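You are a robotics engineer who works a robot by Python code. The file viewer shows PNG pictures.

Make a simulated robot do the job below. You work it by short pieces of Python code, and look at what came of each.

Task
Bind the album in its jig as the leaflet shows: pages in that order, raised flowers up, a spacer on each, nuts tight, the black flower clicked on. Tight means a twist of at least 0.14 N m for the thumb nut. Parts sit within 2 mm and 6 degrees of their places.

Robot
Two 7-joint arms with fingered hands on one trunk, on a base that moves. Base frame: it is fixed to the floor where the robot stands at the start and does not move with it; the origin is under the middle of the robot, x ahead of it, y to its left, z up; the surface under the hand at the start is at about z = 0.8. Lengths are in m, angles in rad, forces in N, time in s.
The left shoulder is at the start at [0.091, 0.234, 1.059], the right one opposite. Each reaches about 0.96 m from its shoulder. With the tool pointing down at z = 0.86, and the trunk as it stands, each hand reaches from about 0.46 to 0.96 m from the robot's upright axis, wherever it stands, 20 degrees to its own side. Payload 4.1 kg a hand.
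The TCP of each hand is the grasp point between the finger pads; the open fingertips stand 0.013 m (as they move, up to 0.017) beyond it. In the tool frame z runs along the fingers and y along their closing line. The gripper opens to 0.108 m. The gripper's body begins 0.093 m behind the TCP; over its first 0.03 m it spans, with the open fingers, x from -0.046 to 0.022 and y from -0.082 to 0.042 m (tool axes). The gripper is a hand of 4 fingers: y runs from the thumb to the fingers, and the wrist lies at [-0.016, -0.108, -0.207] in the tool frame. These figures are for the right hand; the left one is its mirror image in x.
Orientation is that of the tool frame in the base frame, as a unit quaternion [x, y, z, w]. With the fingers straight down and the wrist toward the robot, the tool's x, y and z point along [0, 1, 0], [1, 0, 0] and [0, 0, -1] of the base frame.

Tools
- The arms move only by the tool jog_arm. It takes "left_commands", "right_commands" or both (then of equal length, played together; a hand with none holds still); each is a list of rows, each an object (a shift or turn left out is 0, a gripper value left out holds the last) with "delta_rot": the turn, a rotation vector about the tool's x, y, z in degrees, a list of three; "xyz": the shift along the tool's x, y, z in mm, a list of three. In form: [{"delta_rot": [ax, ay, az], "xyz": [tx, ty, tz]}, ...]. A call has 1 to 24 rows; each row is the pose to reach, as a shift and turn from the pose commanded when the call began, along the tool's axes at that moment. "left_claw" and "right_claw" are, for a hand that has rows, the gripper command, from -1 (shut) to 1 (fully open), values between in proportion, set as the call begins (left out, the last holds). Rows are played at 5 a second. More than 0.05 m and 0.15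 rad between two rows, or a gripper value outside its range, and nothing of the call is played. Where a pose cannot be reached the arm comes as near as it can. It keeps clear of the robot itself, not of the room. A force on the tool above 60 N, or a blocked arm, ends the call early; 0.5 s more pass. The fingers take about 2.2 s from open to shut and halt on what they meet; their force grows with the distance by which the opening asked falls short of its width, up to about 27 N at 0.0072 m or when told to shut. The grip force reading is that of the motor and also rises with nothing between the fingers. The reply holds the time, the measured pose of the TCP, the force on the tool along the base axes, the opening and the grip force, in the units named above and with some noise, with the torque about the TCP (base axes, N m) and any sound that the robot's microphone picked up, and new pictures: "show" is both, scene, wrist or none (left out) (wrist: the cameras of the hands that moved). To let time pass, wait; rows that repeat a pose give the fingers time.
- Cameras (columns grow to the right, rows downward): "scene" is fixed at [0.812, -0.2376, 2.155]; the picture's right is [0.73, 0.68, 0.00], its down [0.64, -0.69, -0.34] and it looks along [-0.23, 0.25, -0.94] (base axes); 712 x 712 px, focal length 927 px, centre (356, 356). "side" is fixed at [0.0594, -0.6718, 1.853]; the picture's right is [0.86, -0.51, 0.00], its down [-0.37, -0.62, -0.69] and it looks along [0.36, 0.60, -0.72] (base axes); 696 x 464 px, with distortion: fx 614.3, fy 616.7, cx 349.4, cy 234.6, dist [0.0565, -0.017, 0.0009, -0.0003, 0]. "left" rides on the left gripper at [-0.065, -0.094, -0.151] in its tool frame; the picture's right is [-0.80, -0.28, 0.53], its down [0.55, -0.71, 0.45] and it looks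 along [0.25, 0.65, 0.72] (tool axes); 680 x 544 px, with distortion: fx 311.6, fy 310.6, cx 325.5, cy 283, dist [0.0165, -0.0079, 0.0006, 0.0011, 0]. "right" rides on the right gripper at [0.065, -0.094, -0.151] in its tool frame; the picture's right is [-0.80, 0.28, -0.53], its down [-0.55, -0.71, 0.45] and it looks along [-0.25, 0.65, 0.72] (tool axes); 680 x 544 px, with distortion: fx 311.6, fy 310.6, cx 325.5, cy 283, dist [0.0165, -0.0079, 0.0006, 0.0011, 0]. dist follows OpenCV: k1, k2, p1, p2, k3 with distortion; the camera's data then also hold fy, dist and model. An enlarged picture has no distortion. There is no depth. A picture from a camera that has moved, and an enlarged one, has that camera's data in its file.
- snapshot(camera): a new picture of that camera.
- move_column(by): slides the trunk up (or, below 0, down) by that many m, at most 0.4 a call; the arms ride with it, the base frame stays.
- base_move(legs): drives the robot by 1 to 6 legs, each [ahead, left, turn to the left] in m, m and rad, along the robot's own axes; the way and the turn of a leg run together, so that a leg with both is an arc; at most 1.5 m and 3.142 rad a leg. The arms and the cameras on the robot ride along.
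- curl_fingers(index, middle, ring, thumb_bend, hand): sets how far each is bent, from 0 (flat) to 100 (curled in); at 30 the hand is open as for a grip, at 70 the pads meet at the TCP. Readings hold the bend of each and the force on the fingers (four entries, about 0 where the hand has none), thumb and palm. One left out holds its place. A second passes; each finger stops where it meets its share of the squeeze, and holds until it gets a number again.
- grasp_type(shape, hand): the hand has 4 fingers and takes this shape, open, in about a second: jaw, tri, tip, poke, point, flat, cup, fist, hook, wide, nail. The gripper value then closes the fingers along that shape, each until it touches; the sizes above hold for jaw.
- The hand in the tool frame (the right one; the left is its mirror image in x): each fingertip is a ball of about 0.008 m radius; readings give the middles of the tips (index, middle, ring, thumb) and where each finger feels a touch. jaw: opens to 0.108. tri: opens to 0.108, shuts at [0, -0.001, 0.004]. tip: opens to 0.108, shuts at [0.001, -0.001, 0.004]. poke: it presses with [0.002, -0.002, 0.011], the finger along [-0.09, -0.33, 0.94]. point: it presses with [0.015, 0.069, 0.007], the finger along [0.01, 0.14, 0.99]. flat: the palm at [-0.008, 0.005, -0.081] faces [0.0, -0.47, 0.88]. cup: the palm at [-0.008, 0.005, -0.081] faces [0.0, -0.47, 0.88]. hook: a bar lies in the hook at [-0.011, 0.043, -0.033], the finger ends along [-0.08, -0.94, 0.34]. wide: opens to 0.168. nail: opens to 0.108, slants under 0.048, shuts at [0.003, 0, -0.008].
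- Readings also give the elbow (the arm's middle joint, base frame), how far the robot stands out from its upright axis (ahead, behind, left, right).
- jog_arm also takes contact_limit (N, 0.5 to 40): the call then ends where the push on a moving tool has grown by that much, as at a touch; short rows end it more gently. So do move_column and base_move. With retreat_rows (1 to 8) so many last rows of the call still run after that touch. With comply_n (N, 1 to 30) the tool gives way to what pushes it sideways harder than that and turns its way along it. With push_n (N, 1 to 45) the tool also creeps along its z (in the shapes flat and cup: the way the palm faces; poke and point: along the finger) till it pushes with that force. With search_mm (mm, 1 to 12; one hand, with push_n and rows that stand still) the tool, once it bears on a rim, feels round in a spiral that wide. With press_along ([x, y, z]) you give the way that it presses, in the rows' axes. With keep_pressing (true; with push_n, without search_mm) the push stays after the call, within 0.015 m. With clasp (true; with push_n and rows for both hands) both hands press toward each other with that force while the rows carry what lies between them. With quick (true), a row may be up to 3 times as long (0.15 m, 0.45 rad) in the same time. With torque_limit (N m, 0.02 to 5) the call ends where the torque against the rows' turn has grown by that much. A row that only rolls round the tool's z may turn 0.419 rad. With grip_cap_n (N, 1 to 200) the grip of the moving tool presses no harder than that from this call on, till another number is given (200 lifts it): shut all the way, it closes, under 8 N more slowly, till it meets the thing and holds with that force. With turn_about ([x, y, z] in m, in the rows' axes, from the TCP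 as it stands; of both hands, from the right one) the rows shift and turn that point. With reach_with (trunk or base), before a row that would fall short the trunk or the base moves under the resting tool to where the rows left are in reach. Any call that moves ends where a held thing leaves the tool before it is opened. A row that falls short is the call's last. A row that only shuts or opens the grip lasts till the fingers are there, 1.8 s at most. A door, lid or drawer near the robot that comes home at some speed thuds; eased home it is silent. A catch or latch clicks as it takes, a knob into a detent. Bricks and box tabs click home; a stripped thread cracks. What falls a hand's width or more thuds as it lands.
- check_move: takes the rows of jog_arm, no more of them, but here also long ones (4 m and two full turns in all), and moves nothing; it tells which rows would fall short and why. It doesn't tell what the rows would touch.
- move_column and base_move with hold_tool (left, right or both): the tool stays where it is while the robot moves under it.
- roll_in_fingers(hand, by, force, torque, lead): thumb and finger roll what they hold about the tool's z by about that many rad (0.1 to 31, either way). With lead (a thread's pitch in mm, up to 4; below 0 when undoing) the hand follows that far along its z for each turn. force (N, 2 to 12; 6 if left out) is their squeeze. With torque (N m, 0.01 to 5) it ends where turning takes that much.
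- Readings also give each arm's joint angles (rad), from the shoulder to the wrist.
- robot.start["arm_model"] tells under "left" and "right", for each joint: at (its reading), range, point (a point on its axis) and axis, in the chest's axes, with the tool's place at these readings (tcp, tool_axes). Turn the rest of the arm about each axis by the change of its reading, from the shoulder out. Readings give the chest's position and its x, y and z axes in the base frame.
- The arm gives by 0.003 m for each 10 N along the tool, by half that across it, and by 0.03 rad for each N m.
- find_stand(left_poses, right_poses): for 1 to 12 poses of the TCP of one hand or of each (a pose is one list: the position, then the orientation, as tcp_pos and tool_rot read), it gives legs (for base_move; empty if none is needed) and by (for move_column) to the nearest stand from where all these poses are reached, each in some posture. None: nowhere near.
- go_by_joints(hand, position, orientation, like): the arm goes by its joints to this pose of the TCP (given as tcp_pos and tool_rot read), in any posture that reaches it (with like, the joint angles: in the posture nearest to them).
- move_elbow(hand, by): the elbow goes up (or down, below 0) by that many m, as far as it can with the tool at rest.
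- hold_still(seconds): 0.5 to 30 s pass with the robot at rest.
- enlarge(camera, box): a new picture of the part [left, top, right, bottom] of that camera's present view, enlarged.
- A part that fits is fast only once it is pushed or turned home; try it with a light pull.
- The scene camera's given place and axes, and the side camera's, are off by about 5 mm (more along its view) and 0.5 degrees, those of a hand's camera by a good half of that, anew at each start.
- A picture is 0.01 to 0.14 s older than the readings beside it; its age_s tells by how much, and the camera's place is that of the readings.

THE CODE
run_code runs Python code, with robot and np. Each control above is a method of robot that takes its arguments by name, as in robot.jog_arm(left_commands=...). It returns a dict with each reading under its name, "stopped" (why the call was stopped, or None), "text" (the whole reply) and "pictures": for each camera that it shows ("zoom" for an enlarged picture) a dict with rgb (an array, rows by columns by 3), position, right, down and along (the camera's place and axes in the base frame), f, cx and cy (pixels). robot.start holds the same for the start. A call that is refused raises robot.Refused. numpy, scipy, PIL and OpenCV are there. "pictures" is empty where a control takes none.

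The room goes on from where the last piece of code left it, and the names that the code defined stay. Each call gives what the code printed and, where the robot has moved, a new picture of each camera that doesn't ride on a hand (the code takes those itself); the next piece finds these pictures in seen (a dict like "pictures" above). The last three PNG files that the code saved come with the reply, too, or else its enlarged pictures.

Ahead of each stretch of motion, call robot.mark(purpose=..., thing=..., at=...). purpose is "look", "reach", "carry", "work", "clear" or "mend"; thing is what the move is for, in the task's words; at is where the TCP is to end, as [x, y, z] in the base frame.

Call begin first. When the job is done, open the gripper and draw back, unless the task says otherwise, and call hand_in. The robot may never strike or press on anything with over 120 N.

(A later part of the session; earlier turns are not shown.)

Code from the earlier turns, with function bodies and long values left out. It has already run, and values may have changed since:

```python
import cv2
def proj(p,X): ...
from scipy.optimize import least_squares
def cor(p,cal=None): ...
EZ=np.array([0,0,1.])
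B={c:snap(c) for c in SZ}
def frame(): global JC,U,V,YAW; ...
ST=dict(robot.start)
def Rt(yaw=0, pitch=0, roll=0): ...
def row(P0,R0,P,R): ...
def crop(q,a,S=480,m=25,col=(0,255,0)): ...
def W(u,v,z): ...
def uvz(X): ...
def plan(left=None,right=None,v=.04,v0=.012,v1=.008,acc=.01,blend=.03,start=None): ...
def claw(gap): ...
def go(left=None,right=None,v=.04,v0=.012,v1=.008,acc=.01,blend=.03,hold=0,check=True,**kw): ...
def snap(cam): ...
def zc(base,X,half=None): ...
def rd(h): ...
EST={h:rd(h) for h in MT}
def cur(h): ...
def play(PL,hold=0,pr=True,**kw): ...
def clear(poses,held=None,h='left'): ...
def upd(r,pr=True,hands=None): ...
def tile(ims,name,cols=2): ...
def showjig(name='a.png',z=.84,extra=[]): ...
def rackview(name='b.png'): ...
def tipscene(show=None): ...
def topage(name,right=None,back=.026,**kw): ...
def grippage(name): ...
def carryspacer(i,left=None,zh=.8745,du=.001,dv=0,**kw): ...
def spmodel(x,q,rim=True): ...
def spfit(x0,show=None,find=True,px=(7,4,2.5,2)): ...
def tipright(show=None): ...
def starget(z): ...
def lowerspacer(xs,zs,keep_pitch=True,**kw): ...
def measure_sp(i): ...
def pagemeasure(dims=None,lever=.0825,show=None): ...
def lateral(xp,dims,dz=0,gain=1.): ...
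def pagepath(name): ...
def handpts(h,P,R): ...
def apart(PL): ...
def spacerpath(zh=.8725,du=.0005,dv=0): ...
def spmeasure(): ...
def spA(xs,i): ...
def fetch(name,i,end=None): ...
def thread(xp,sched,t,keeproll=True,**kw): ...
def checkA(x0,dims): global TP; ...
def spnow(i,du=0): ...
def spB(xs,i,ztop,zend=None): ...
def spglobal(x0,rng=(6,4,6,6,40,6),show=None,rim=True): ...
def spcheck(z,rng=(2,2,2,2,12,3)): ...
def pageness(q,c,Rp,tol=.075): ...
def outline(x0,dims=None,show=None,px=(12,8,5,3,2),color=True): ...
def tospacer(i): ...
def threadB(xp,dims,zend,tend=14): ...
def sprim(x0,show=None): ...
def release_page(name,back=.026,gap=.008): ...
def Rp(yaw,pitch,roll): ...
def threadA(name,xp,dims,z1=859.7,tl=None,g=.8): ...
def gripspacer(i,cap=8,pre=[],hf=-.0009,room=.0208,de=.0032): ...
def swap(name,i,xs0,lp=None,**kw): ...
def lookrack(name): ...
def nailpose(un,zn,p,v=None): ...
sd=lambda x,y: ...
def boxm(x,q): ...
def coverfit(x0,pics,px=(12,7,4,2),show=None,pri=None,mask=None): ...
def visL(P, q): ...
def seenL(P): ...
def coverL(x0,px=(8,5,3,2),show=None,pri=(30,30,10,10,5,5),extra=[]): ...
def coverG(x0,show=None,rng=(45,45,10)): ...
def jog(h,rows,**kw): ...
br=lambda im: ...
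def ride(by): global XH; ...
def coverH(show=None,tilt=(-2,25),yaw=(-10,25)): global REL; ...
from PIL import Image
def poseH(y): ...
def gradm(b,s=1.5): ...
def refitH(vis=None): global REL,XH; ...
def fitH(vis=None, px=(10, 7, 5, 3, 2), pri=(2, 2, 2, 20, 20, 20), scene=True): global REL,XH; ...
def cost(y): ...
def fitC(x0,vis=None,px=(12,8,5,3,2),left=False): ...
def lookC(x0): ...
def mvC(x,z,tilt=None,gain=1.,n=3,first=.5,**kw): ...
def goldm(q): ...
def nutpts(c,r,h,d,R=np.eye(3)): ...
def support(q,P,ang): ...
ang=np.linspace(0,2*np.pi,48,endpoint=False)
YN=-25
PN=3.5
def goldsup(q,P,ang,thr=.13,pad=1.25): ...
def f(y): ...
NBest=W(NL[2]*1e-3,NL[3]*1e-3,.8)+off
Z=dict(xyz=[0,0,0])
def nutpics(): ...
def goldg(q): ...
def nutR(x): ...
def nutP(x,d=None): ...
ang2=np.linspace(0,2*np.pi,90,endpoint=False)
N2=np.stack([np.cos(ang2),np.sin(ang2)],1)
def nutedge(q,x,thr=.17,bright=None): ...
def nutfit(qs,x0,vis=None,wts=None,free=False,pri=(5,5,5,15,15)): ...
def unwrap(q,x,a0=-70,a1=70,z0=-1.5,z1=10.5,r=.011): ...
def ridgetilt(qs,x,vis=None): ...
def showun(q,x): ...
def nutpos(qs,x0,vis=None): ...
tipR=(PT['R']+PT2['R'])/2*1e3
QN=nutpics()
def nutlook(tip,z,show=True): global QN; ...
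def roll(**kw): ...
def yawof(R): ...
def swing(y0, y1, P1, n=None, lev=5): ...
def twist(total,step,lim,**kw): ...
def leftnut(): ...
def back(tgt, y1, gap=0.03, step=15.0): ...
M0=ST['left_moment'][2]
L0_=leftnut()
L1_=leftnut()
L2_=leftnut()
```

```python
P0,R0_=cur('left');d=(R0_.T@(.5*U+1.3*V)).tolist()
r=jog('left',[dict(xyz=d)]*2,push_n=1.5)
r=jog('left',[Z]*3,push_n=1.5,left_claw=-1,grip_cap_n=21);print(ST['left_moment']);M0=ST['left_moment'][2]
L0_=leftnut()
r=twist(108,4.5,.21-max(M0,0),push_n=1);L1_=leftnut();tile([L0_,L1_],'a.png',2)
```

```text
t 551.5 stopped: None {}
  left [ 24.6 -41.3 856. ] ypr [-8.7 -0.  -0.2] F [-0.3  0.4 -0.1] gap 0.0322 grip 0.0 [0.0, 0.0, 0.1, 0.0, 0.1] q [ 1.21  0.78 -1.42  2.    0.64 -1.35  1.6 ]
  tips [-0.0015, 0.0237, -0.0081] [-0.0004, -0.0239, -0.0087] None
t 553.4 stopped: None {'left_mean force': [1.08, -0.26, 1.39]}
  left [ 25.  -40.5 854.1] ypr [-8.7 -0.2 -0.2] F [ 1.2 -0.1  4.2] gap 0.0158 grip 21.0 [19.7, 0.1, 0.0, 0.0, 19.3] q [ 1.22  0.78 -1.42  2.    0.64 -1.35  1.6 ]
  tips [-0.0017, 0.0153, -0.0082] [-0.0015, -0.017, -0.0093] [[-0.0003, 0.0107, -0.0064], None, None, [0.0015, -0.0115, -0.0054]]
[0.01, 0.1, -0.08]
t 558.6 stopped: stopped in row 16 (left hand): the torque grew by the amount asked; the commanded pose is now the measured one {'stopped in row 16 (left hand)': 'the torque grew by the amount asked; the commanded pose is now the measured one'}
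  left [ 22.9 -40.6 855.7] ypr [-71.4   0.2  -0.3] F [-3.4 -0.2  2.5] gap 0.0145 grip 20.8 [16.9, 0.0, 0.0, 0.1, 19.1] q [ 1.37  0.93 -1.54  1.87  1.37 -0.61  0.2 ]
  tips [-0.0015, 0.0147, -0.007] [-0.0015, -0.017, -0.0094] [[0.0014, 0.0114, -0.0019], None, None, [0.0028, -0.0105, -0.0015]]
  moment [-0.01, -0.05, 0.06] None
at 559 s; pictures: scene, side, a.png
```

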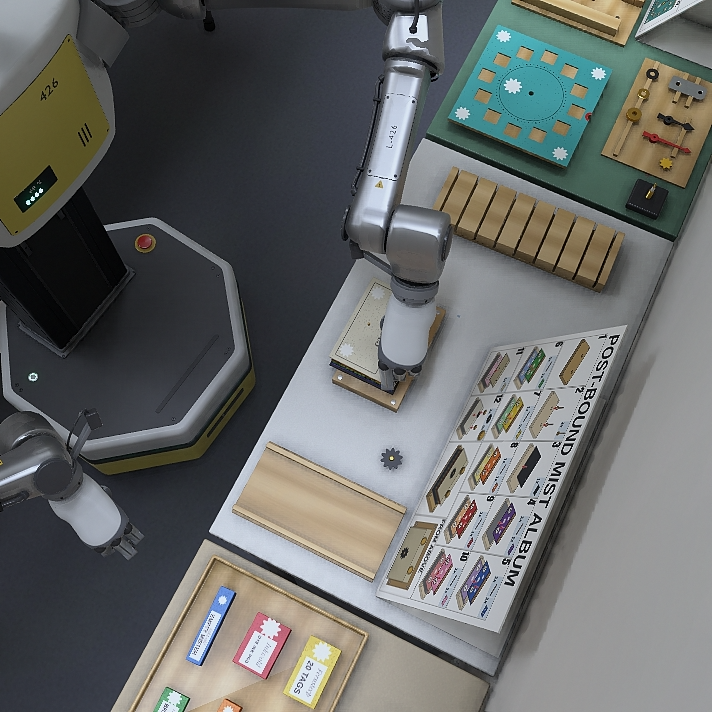

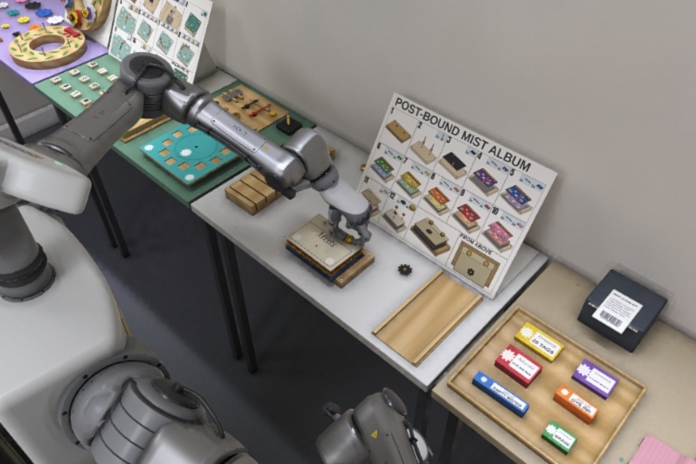

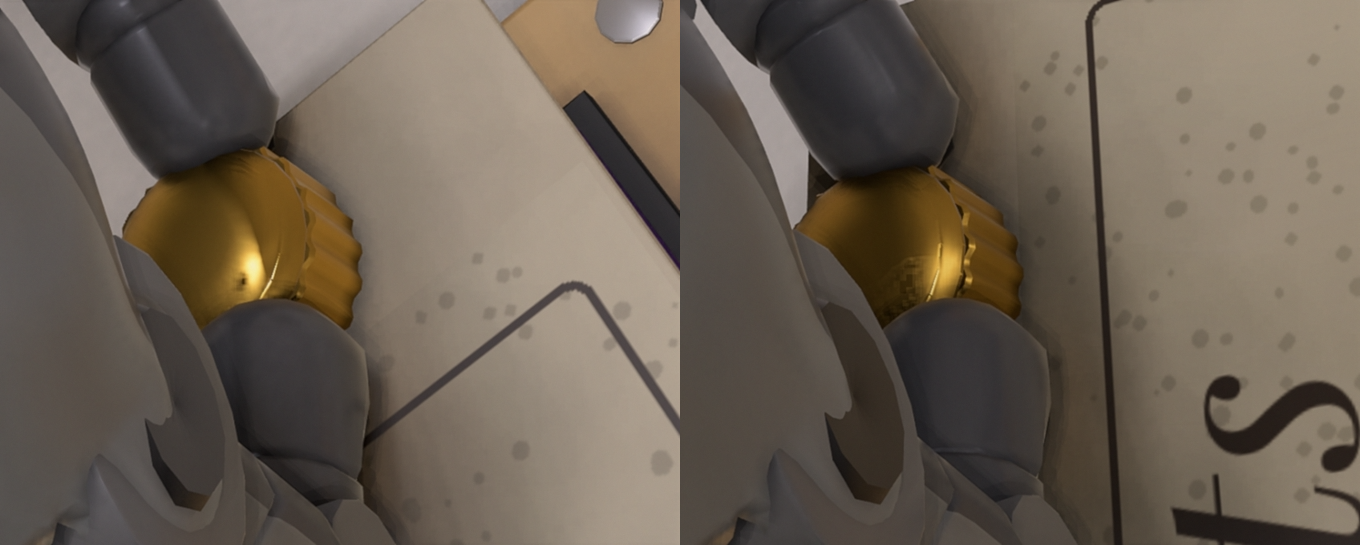

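```python
P0,R0_=cur('left');NB=NBest.copy();print(np.round(uvz(NB)*1e3,1))
robot.mark(purpose='reach',thing='thumb nut',at=[float(x) for x in NB])
hovB=(NB+np.array([0,0,.034])-.008*U,Rt(YN,PN))
wp=[(P0+.024*EZ,R0_),(W(.06,.03,.897),Rt(-50,1)),(W(.13,.14,.895),Rt(-32,2)),(W(.245,.152,.865),Rt(YN,PN)),hovB]
PLn=plan(left=wp,v=.034,v0=.005,v1=.006,acc=.008,blend=.03);PLn['left']=[(P0,R0_)]*2+PLn['left'];print(len(PLn['left']),clear(PLn['left']))
print([np.round(uvz(p[0])*1e3).tolist() for p in PLn['left'][:9]])
c=robot.check_move(left_commands=[row(*cur('left'),*p) for p in PLn['left'][-24:]]);print(c['text'][:200]);assert 'every row is in reach' in c['text']
r=play(PLn,left_claw=claw(.029));print('elbow',np.round(uvz(np.array(ST['left_elbow'])),3),ST['left_fingertips'])
for c_ in('left','scene','side'):B[c_]=snap(c_)
qb=cor(zc(B['left'],NB+.005*EZ,60));ka=~((ang>np.radians(80))&(ang<np.radians(185)))
y=np.r_[uvz(NB)[:2]*1e3]
for it in range(2):
    Sb=goldsup(qb,nutpts(W(y[0]*1e-3,y[1]*1e-3,.8),.01133,.00856,.0005),ang)[0]
    s=least_squares(lambda y:(support(qb,nutpts(W(y[0]*1e-3,y[1]*1e-3,.8),.01133,.00856,.0005),ang)[0]-Sb)[ka],y,loss='cauchy',diff_step=1e-4);y=s.x
print('nut B',np.round(y,2),np.median(abs(s.fun)),'reading',np.round(uvz(rd('left')[0])*1e3,2),'est',np.round(uvz(EST['left'][0])*1e3,2));NLB=y
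PT3=tipscene()
tile([B['left']['rgb'],crop(qb,support(qb,nutpts(W(y[0]*1e-3,y[1]*1e-3,.8),.01133,.00856,.0005),ang)[1],S=544,m=90)],'a.png',2)
showjig('b.png')
```

```text
[283.  145.8 800. ]
19 {'table': (0.014, 18)}
[[23.0, -41.0, 856.0], [23.0, -41.0, 856.0], [23.0, -41.0, 860.0], [23.0, -40.0, 872.0], [29.0, -28.0, 882.0], [38.0, -11.0, 887.0], [49.0, 8.0, 892.0], [61.0, 31.0, 896.0], [77.0, 57.0, 897.0]]
every row is in reach
left fingertips at the last pose, as now bent (base frame): [[0.748, 0.388, 0.843], [0.73, 0.402, 0.898], [0.73, 0.42, 0.905], [0.718, 0.393, 0.843]]
t 564.8 stopped: None {}
  left [275.7 146.6 835.3] ypr [-25.    3.3   0. ] F [-0.5 -0.1  0.1] gap 0.0292 grip 0.0 [0.0, 0.0, 0.0, 0.0, 0.0] q [ 1.28  0.79 -1.46  1.04  1.42 -0.58  0.32]
elbow [-0.145  0.323  1.121] [[-0.002, 0.0218, -0.0072], [0.0089, -0.0043, -0.0507], [0.0269, -0.008, -0.0597], [0.0006, -0.0227, -0.0091]]
nut B [283.68 146.34] 0.18799659852007267 reading [275.72 146.57 835.26] est [275.3  146.11 834.5 ]
  tip L [ 26.18  40.15 862.5 ] 2.97 0.02  tip R [ 26.67 -43.79 862.5 ] 3.08 0.09
at 565 s; pictures: scene, side, a.png, b.png
```

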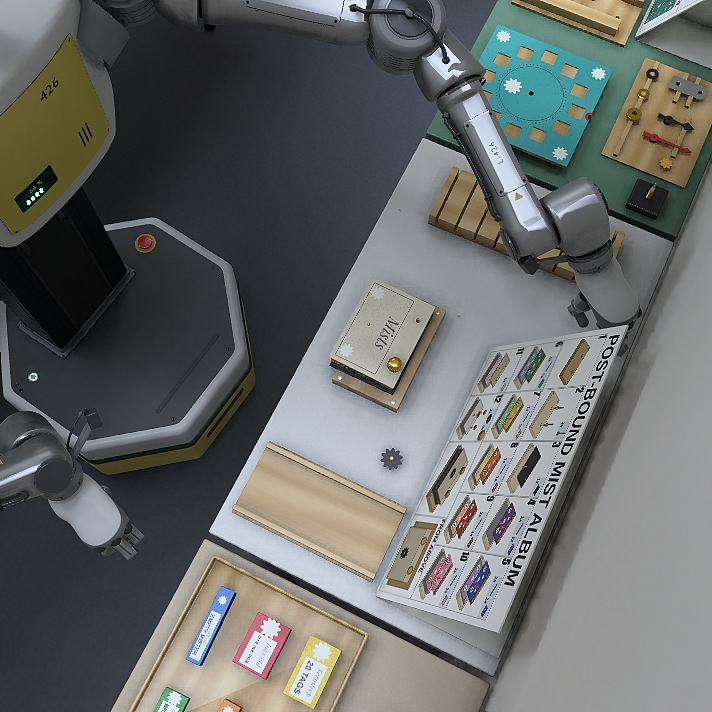

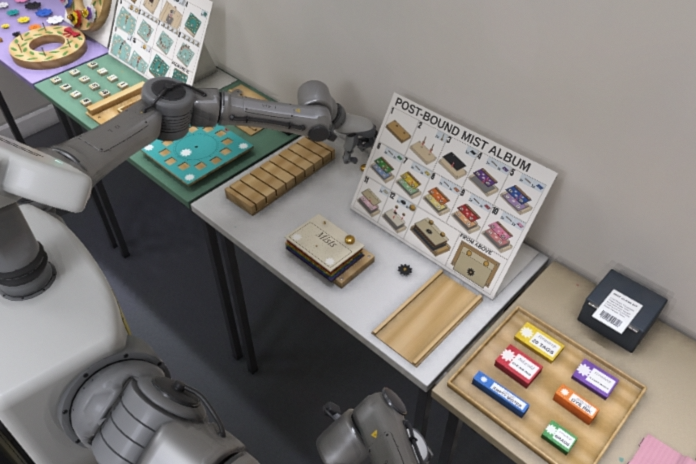

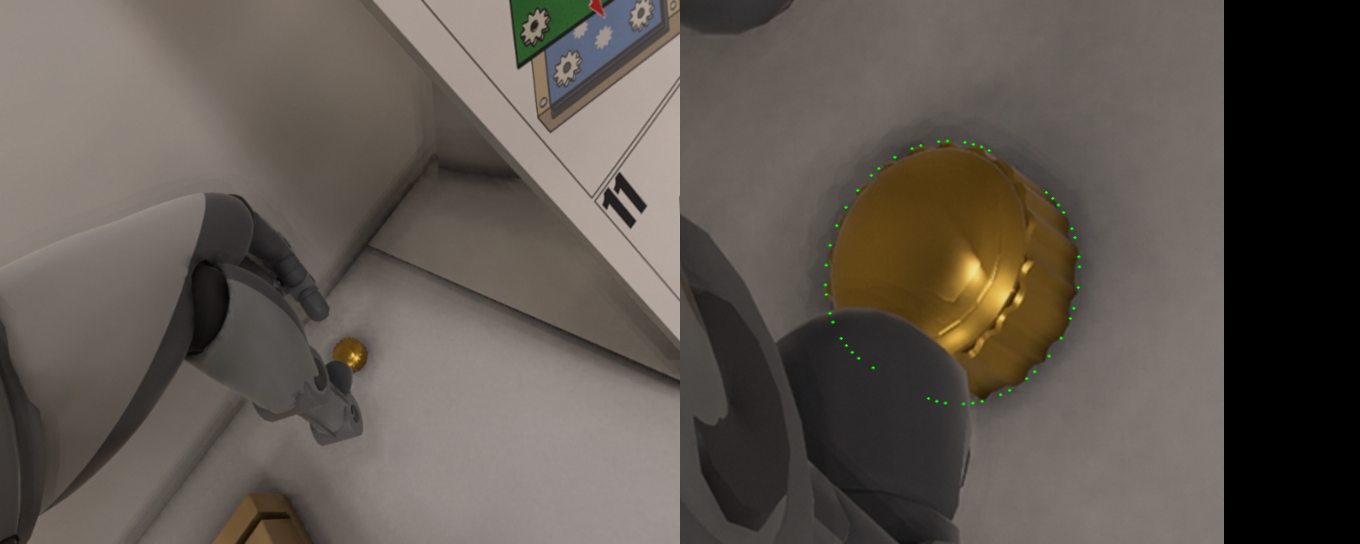

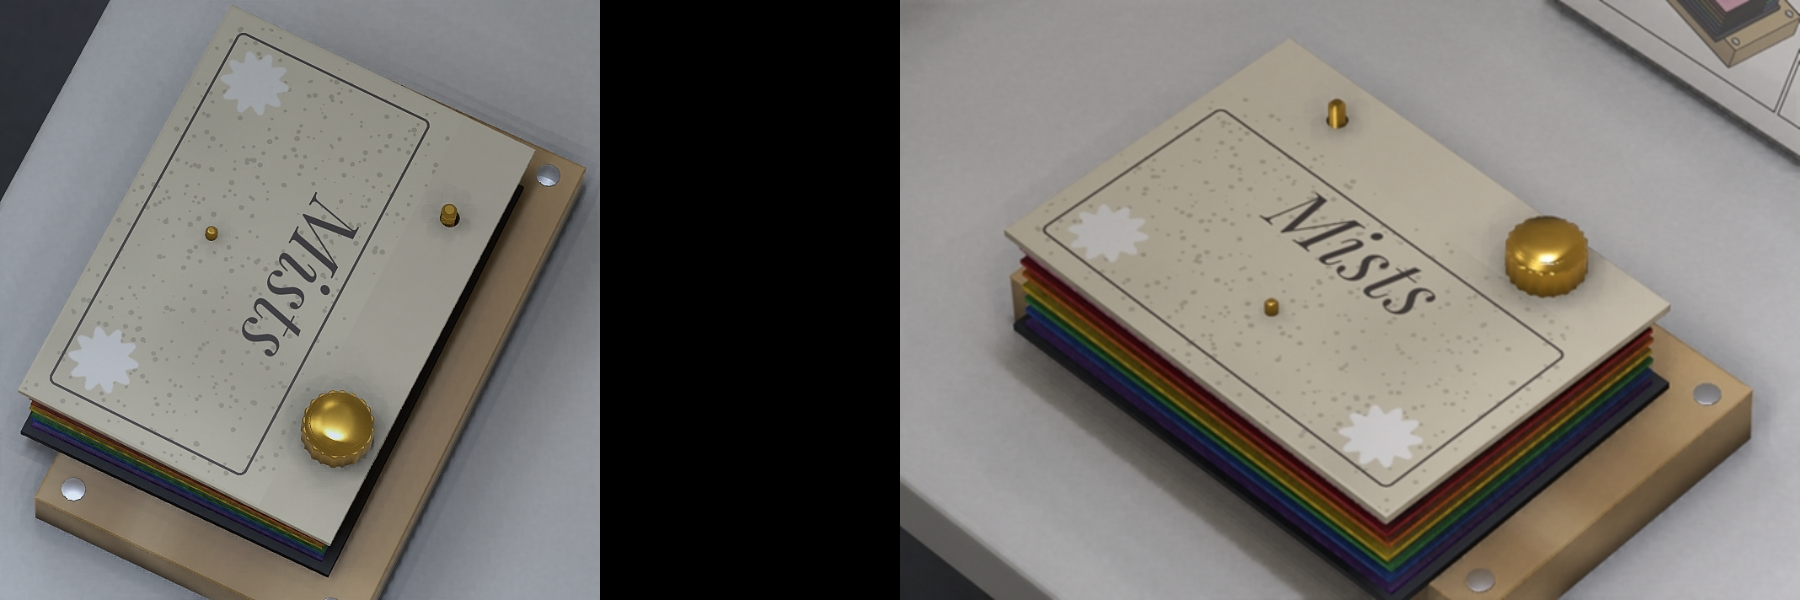

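```python
def nutfix(tip,z):
    B['scene']=snap('scene');B['side']=snap('side');X=W(tip[0]*1e-3,tip[1]*1e-3,z*1e-3+.004)
    qs=[cor(zc(B['side'],X,14)),cor(zc(B['scene'],X,20))];return nutpos(qs,np.array([tip[0],tip[1],z,0,0])),qs
nutfix(tipR,854.5);XC=fitC(np.array([26.,.5,855.,-.5,1.5,0]))
off=EST['left'][0]-rd('left')[0];off-=EZ*(off@EZ)
Rn_=Rt(YN,PN);tB=W(NLB[0]*1e-3,NLB[1]*1e-3,.8)+off-Rn_@np.array([-.0014,-.0004,0]);print(np.round(uvz(tB)*1e3,1))
r=go(left=[(tB+.018*EZ,Rn_),(tB+.003*EZ,Rn_)],v=.008,v0=.005,v1=.003,acc=.003,blend=.008);print(ST.get('left_touch'))
assert ST.get('left_touch') is None and np.linalg.norm(ST['left_contact_force'])<2.5
r=jog('left',[Z]*3,push_n=3)
r=jog('left',[Z]*4,push_n=3,left_claw=-1,grip_cap_n=6)
assert .017<ST['left_finger_gap']<.022 and ST['left_finger forces'][0]>3
Image.fromarray(leftnut()).save('a.png')
```

```text
nut [ 25.54 -40.09 854.62   1.94  -0.01] [11.04  8.6   1.5 ] 0.06
  cover [ 26.02   0.61 854.71  -0.79   1.56   0.39] 0.22
[284.2 147.  800. ]
t 566.3 stopped: None {}
  left [284.3 146.2 803.2] ypr [-25.    3.3   0. ] F [-0.6  0.5  0.4] gap 0.0292 grip 0.0 [0.0, 0.0, 0.0, 0.0, 0.0] q [ 1.25  0.71 -1.43  0.89  1.48 -0.56  0.2 ]
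None
t 567.2 stopped: None {'left_mean force': [0.16, 0.22, 0.63]}
  left [284.  147.  800.5] ypr [-25.    3.3   0. ] F [-0.1 -0.4  2. ] gap 0.0292 grip 0.0 [0.1, 0.0, 0.0, 0.0, 1.6] q [ 1.25  0.71 -1.43  0.88  1.48 -0.56  0.2 ]
  tips [-0.002, 0.0218, -0.0072] [0.0006, -0.0227, -0.0091] [None, None, None, [-0.0043, -0.0181, 0.0004]]
t 569.1 stopped: None {'left_mean force': [0.01, 0.59, 2.54]}
  left [284.6 147.  799.2] ypr [-25.    3.3   0. ] F [0.4 2.1 3.3] gap 0.0186 grip 5.9 [6.3, 0.0, 0.0, 0.0, 6.8] q [ 1.24  0.7  -1.43  0.88  1.48 -0.56  0.19]
  tips [-0.0016, 0.0154, -0.0074] [-0.0005, -0.0179, -0.0101] [[-0.0016, 0.0104, -0.0062], None, None, [-0.0027, -0.0118, -0.0068]]
at 569 s; pictures: scene, side, a.png
```

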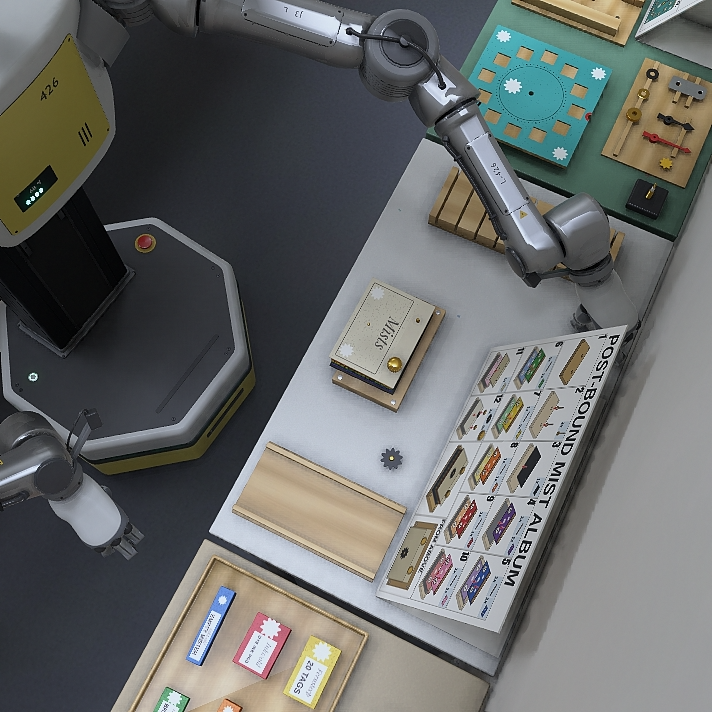

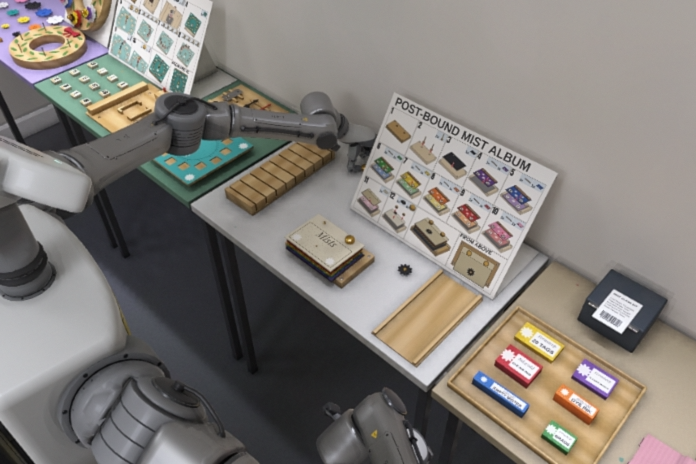

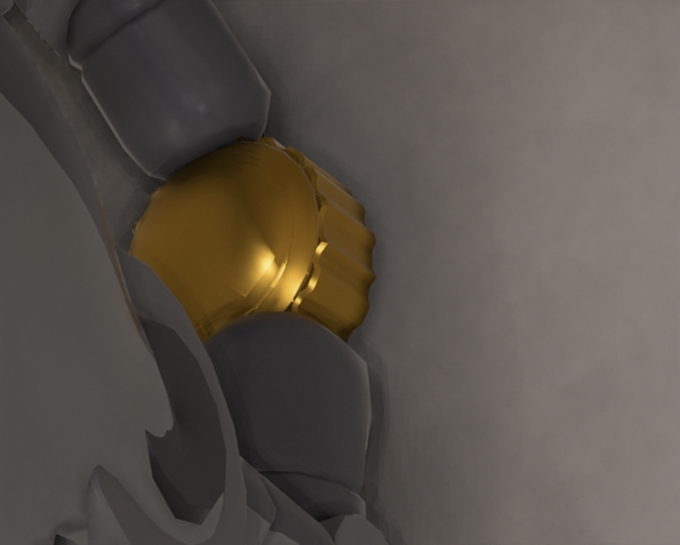

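```python
tipL=PT3['L']*1e3;PLf=W(*PT3['L'])
robot.mark(purpose='carry',thing='thumb nut',at=[float(x) for x in PLf])
P0,R0_=cur('left');P0=P0+.0005*EZ
Rq=Rt(-5,PN-1.);hv=(PLf+.005*EZ-Rq@np.array([-.0018,0,0]),Rq)
PLn=plan(left=[(P0+.016*EZ-.001*U,R0_),(P0+.04*EZ-.03*U+.006*V,R0_),(W(.16,.145,.875),Rt(-20,PN)),(W(.06,.075,.89),Rt(-8,PN)),(hv[0]+.012*EZ,Rq),hv],v=.02,v0=.002,v1=.003,acc=.003,blend=.02);n=len(PLn['left']);print(n,clear(PLn['left']))
idx=np.unique(np.linspace(0,n-1,24).round().astype(int));c=robot.check_move(left_commands=[row(*cur('left'),*PLn['left'][i]) for i in idx]);print(c['text'][:100]);assert 'every row is in reach' in c['text']
r=play({'left':PLn['left'][:n-22 if n>26 else 5]});print(ST.get('left_touch'));assert ST['left_finger forces'][0]>2
r=play({'left':PLn['left'][n-22 if n>26 else 5:]});print(ST.get('left_touch'),ST['left_fingertips'])
x1=nutlook(tipL,866.5);print('tip',tipL)
```

```text
23 {'table': (-0.016, 0)}
every row is in reach
left fingertips at the last pose, as now bent (base frame): [[0.539, 0.224, 0.
t 570.6 stopped: None {}
  left [265.2 149.7 829.1] ypr [-24.9   3.4   0.1] F [-0.4 -0.7  0.4] gap 0.0169 grip 3.1 [2.9, 0.0, 0.0, 0.0, 3.0] q [ 1.26  0.83 -1.45  1.11  1.34 -0.58  0.39]
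[[0.0003, 0.0102, -0.0078], None, None, [-0.001, -0.0123, -0.0078]]
t 574.8 stopped: None {}
  left [ 25.4  41.8 864.7] ypr [-5.1  2.8  0.2] F [-0.4 -0.3 -0.6] gap 0.0183 grip 5.6 [3.9, 0.0, 0.0, 0.1, 4.2] q [ 1.16  0.98 -1.42  2.12  0.57 -1.32  1.62]
[[-0.0016, 0.01, -0.008], None, None, [-0.001, -0.0117, -0.0091]] [[-0.0022, 0.017, -0.0065], [0.0089, -0.0026, -0.0621], [0.0278, -0.0057, -0.07], [-0.0004, -0.0182, -0.0087]]
  nut [ 25.18  41.25 865.34   0.     5.97] [11.15  8.6   1.5 ] 0.09
  nut [ 25.15  41.74 864.57   0.     7.76] [11.31  8.6   1.5 ] 0.185
tip [ 26.1804  40.1518 862.5   ]
at 575 s; pictures: scene, side, b.png
```

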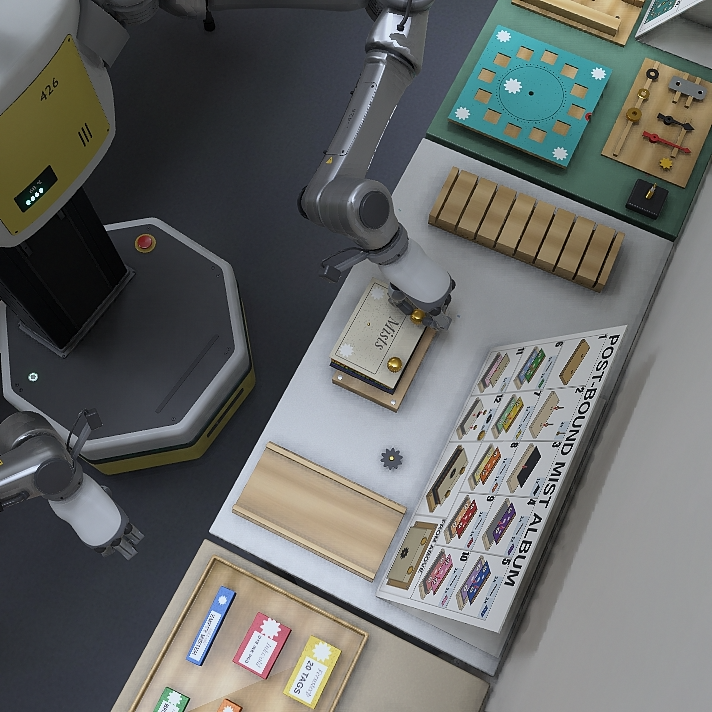

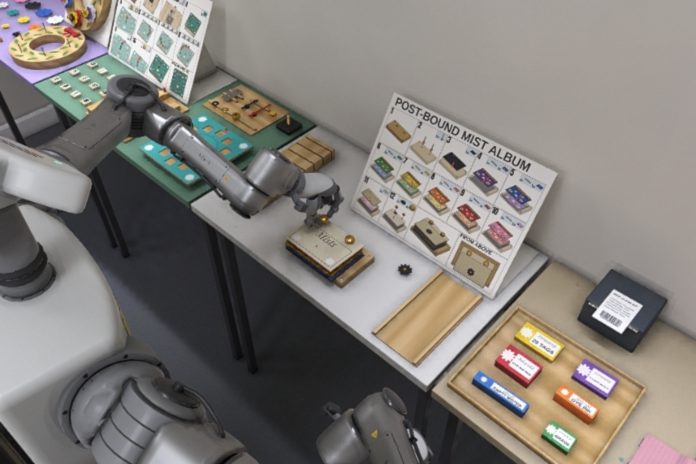

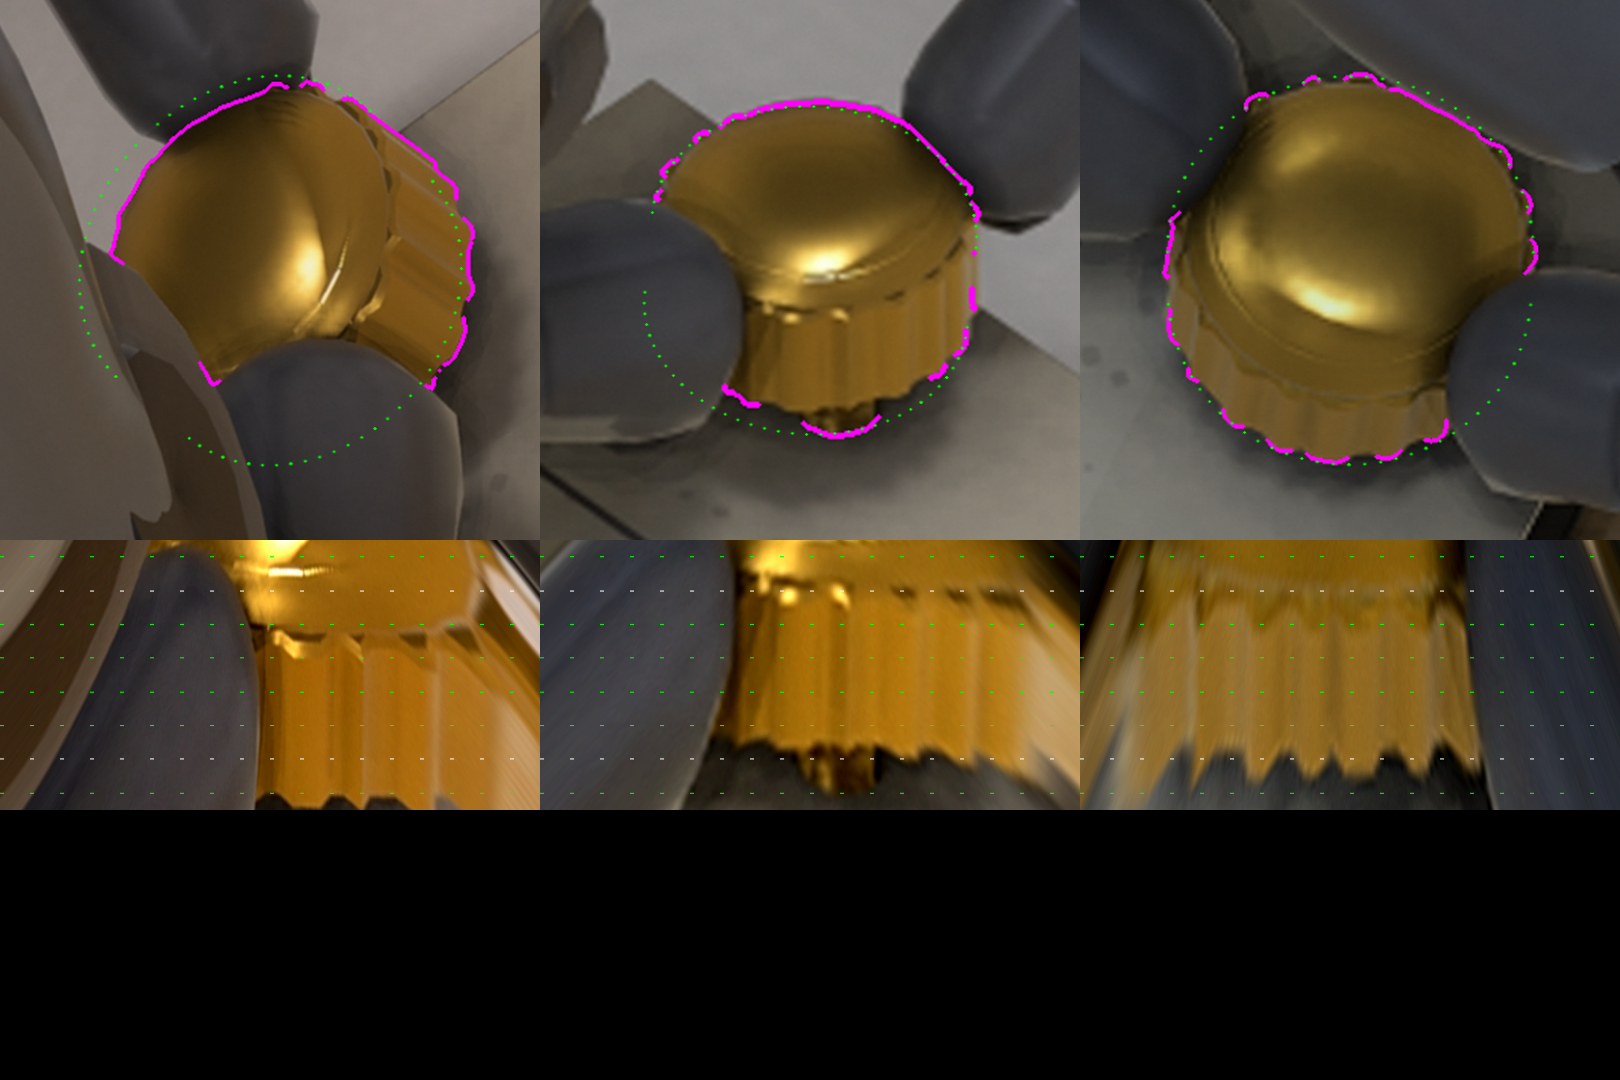

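```python
def nutpos(qs,x0,vis=None,wts=None):
    x=np.array(x0,float);wts=wts or [1]*len(qs)
    for fs in(.8,.4,.2):
        E=[]
        for q in qs:
            e,S=nutedge(q,x)
            if x[2]>862 and q['cam']!='scene':
                pb=proj(q,W(x[0]*1e-3,x[1]*1e-3,.855));e=e[np.linalg.norm(e-pb,axis=1)>S*.22]
            E.append((e,S))
        def f(y):
            P=nutP(np.r_[y,x0[3:]],[11.05,8.6,1.5]);return np.concatenate([w*((e@N2.T)-(proj(q,P)@N2.T).max(0)).max(1)*24/S*np.sqrt(100/len(e)) for q,(e,S),w in zip(qs,E,wts)])
        s=least_squares(f,x[:3],loss='cauchy',f_scale=fs*.5,x_scale='jac');x[:3]=s.x
    if vis is not None:
        for q,(e,S) in zip(qs,E):
            q2=dict(q);im=q['rgb'].copy()
            for p in e:cv2.circle(im,(int(p[0]),int(p[1])),1,(255,0,255),-1)
            q2['rgb']=im;vis.append(crop(q2,support(q,nutP(x,[11.05,8.6,1.5]),ang2)[1],S=560,m=50))
    print('  nut',np.round(x[:3],2),round(np.median(abs(s.fun)),3));return x
x1=nutpos(QN[1:],np.array([25.5,41,866,0,0]))
P0,R0_=cur('left');d=((tipL[0]-x1[0])*U+(tipL[1]-x1[1])*V)*1e-3;dz=x1[2]-863.4
r=play({'left':[(P0+d-dz*f*1e-3*EZ,R0_) for f in(.5,1)]});print(ST.get('left_touch'))
x1=nutlook(tipL,863.4);print('tip',tipL)
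```

```text
nut [ 25.19  40.6  865.96] 0.076
t 575.7 stopped: None {}
  left [ 25.6  40.7 864.6] ypr [-5.1  2.8  0.2] F [ 0.1 -0.1 -0.7] gap 0.018 grip 5.0 [4.5, 0.0, 0.0, 0.0, 4.6] q [ 1.16  0.98 -1.42  2.12  0.57 -1.32  1.62]
[[-0.0013, 0.0102, -0.0082], None, None, [-0.0018, -0.0108, -0.0098]]
  nut [ 25.77  39.7  863.04] 0.074
  nut [ 25.71  39.76 862.73] 0.095
tip [ 26.1804  40.1518 862.5   ]
at 576 s; pictures: scene, side, b.png
```

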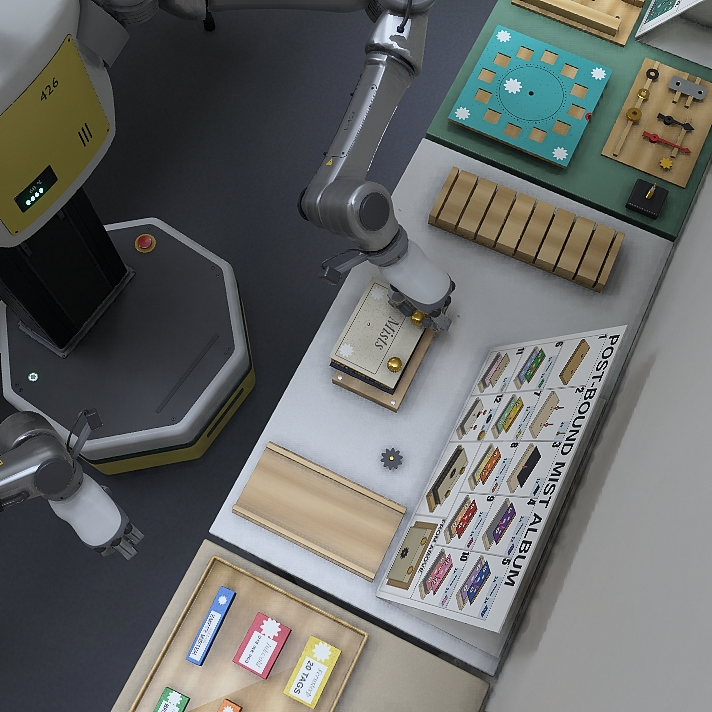

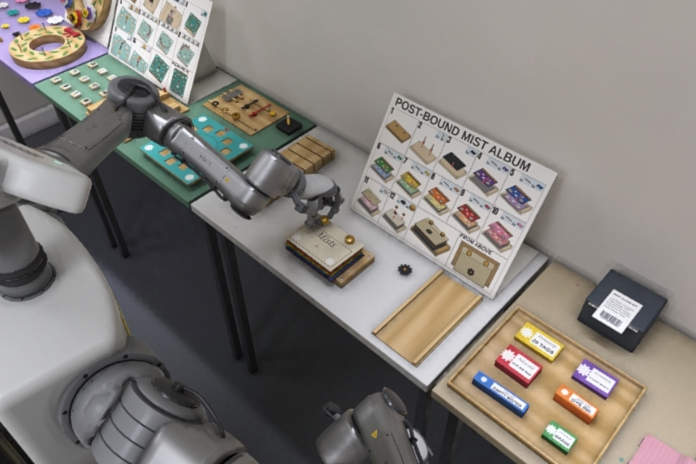

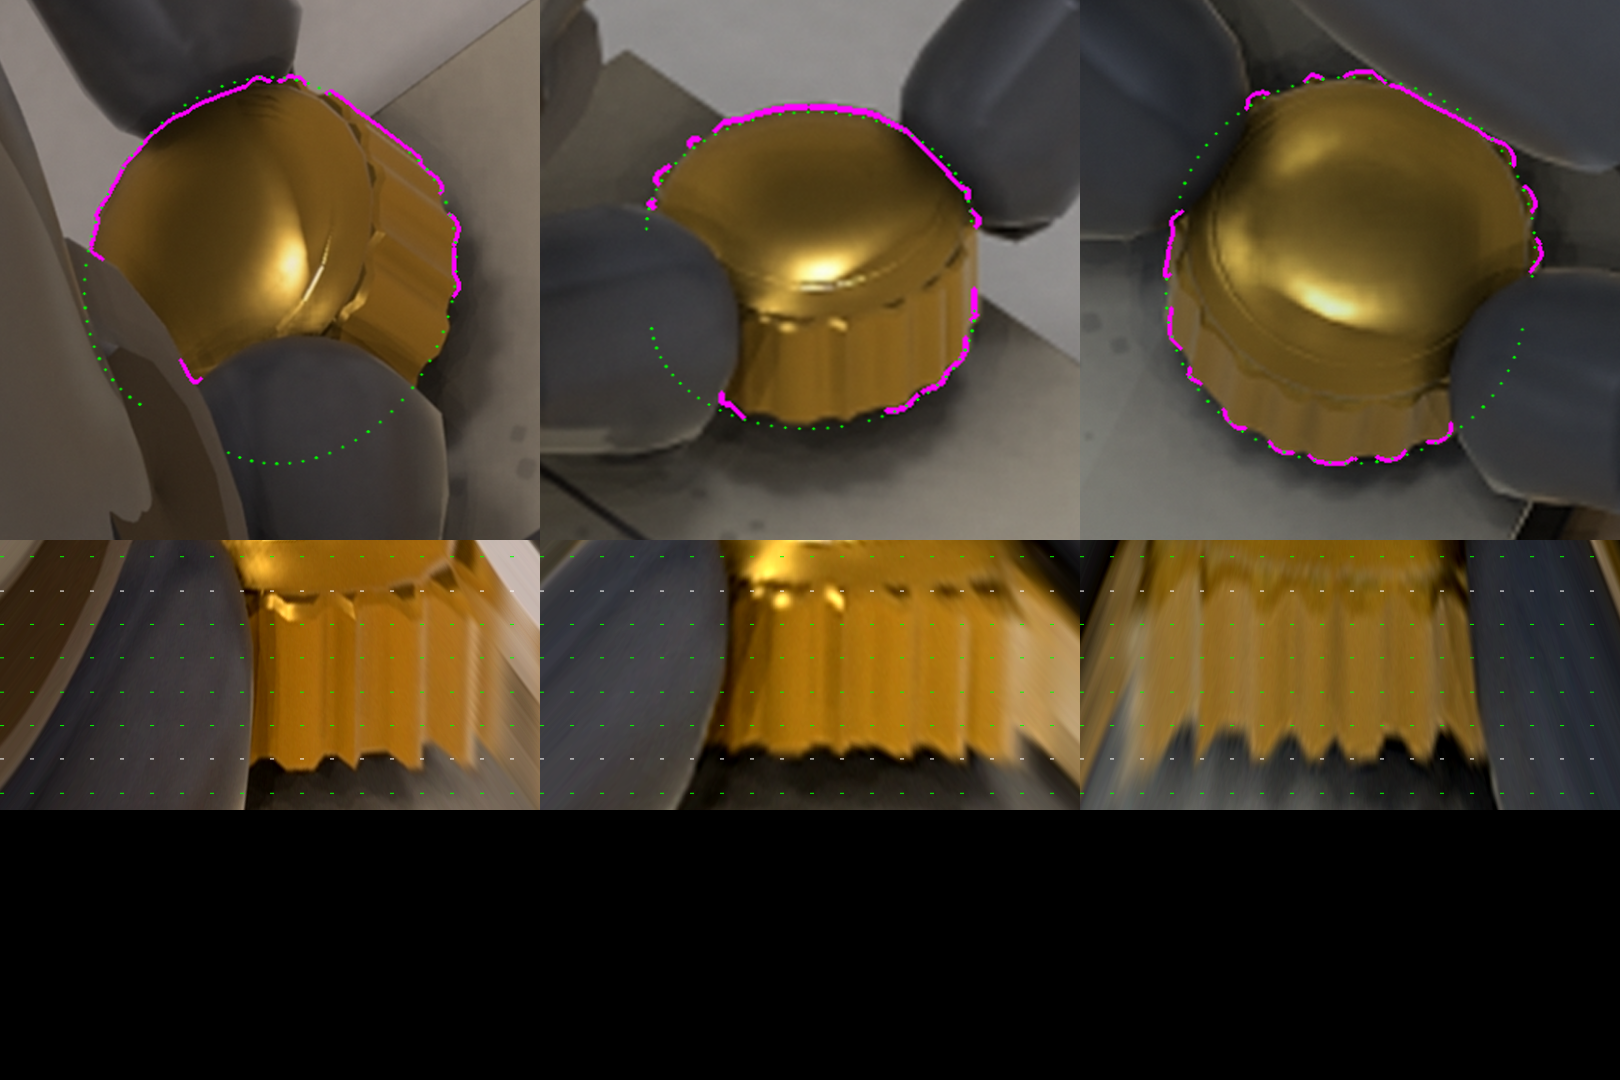

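```python
robot.mark(purpose='work',thing='thumb nut',at=[float(x) for x in W(.026,.0402,.8555)])
P0,R0_=cur('left');d=(.4*U+.45*V)*1e-3
r=play({'left':[(P0+d-z*1e-3*EZ,R0_) for z in(0,1.2,2.6,4.,5.)]},contact_limit=2.5);print(ST.get('left_touch'))
def jogk(rows,**kw):
    # raw rows with a vertical creep: keep the reckoned place, take only the height from the reading
    P,R=cur('left');r=upd(robot.jog_arm(left_commands=[row(P,R,*p) for p in rows],**kw),True,['left'])
    if r['stopped']:EST['left']=rd('left')
    else:
        Pn=rows[-1][0].copy()
        if 'push_n' in kw:Pn[2]=rd('left')[0][2]
        EST['left']=(Pn,rows[-1][1].copy())
    print('  touch',ST.get('left_touch'),'M',ST['left_moment'],r.get('heard') or '');return r
def down():return (cur('left')[1].T@-EZ).tolist()
r=jogk([cur('left')]*3,push_n=2.,press_along=down())
x1=nutlook(tipL,857.4);print('tip',tipL,'est',np.round(uvz(EST['left'][0])*1e3,2))
```

```text
t 577.2 stopped: None {}
  left [ 27.5  41.2 858.5] ypr [-5.1  2.8  0.1] F [ 0.1 -0.2 -1.4] gap 0.0181 grip 5.5 [4.0, 0.0, 0.1, 0.0, 4.1] q [ 1.15  0.97 -1.42  2.11  0.56 -1.31  1.62]
[[-0.0014, 0.0101, -0.007], None, None, [-0.0008, -0.0115, -0.0091]]
t 578.3 stopped: None {'left_mean force': [0.02, 0.09, 0.64]}
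  left [ 27.2  41.3 855.9] ypr [-5.1  2.8  0.1] F [0.2 0.4 2.4] gap 0.0182 grip 5.7 [4.4, 0.0, 0.0, 0.0, 4.9] q [ 1.14  0.97 -1.42  2.11  0.56 -1.31  1.62]
  touch [[-0.0008, 0.0098, -0.0079], None, None, [-0.0009, -0.0103, -0.0087]] M [0.01, -0.02, 0.01] 
  nut [ 26.02  40.22 857.43] 0.08
  nut [ 25.98  40.12 857.42] 0.159
tip [ 26.1804  40.1518 862.5   ] est [ 27.26  41.76 855.86]
at 578 s; pictures: scene, side, b.png
```

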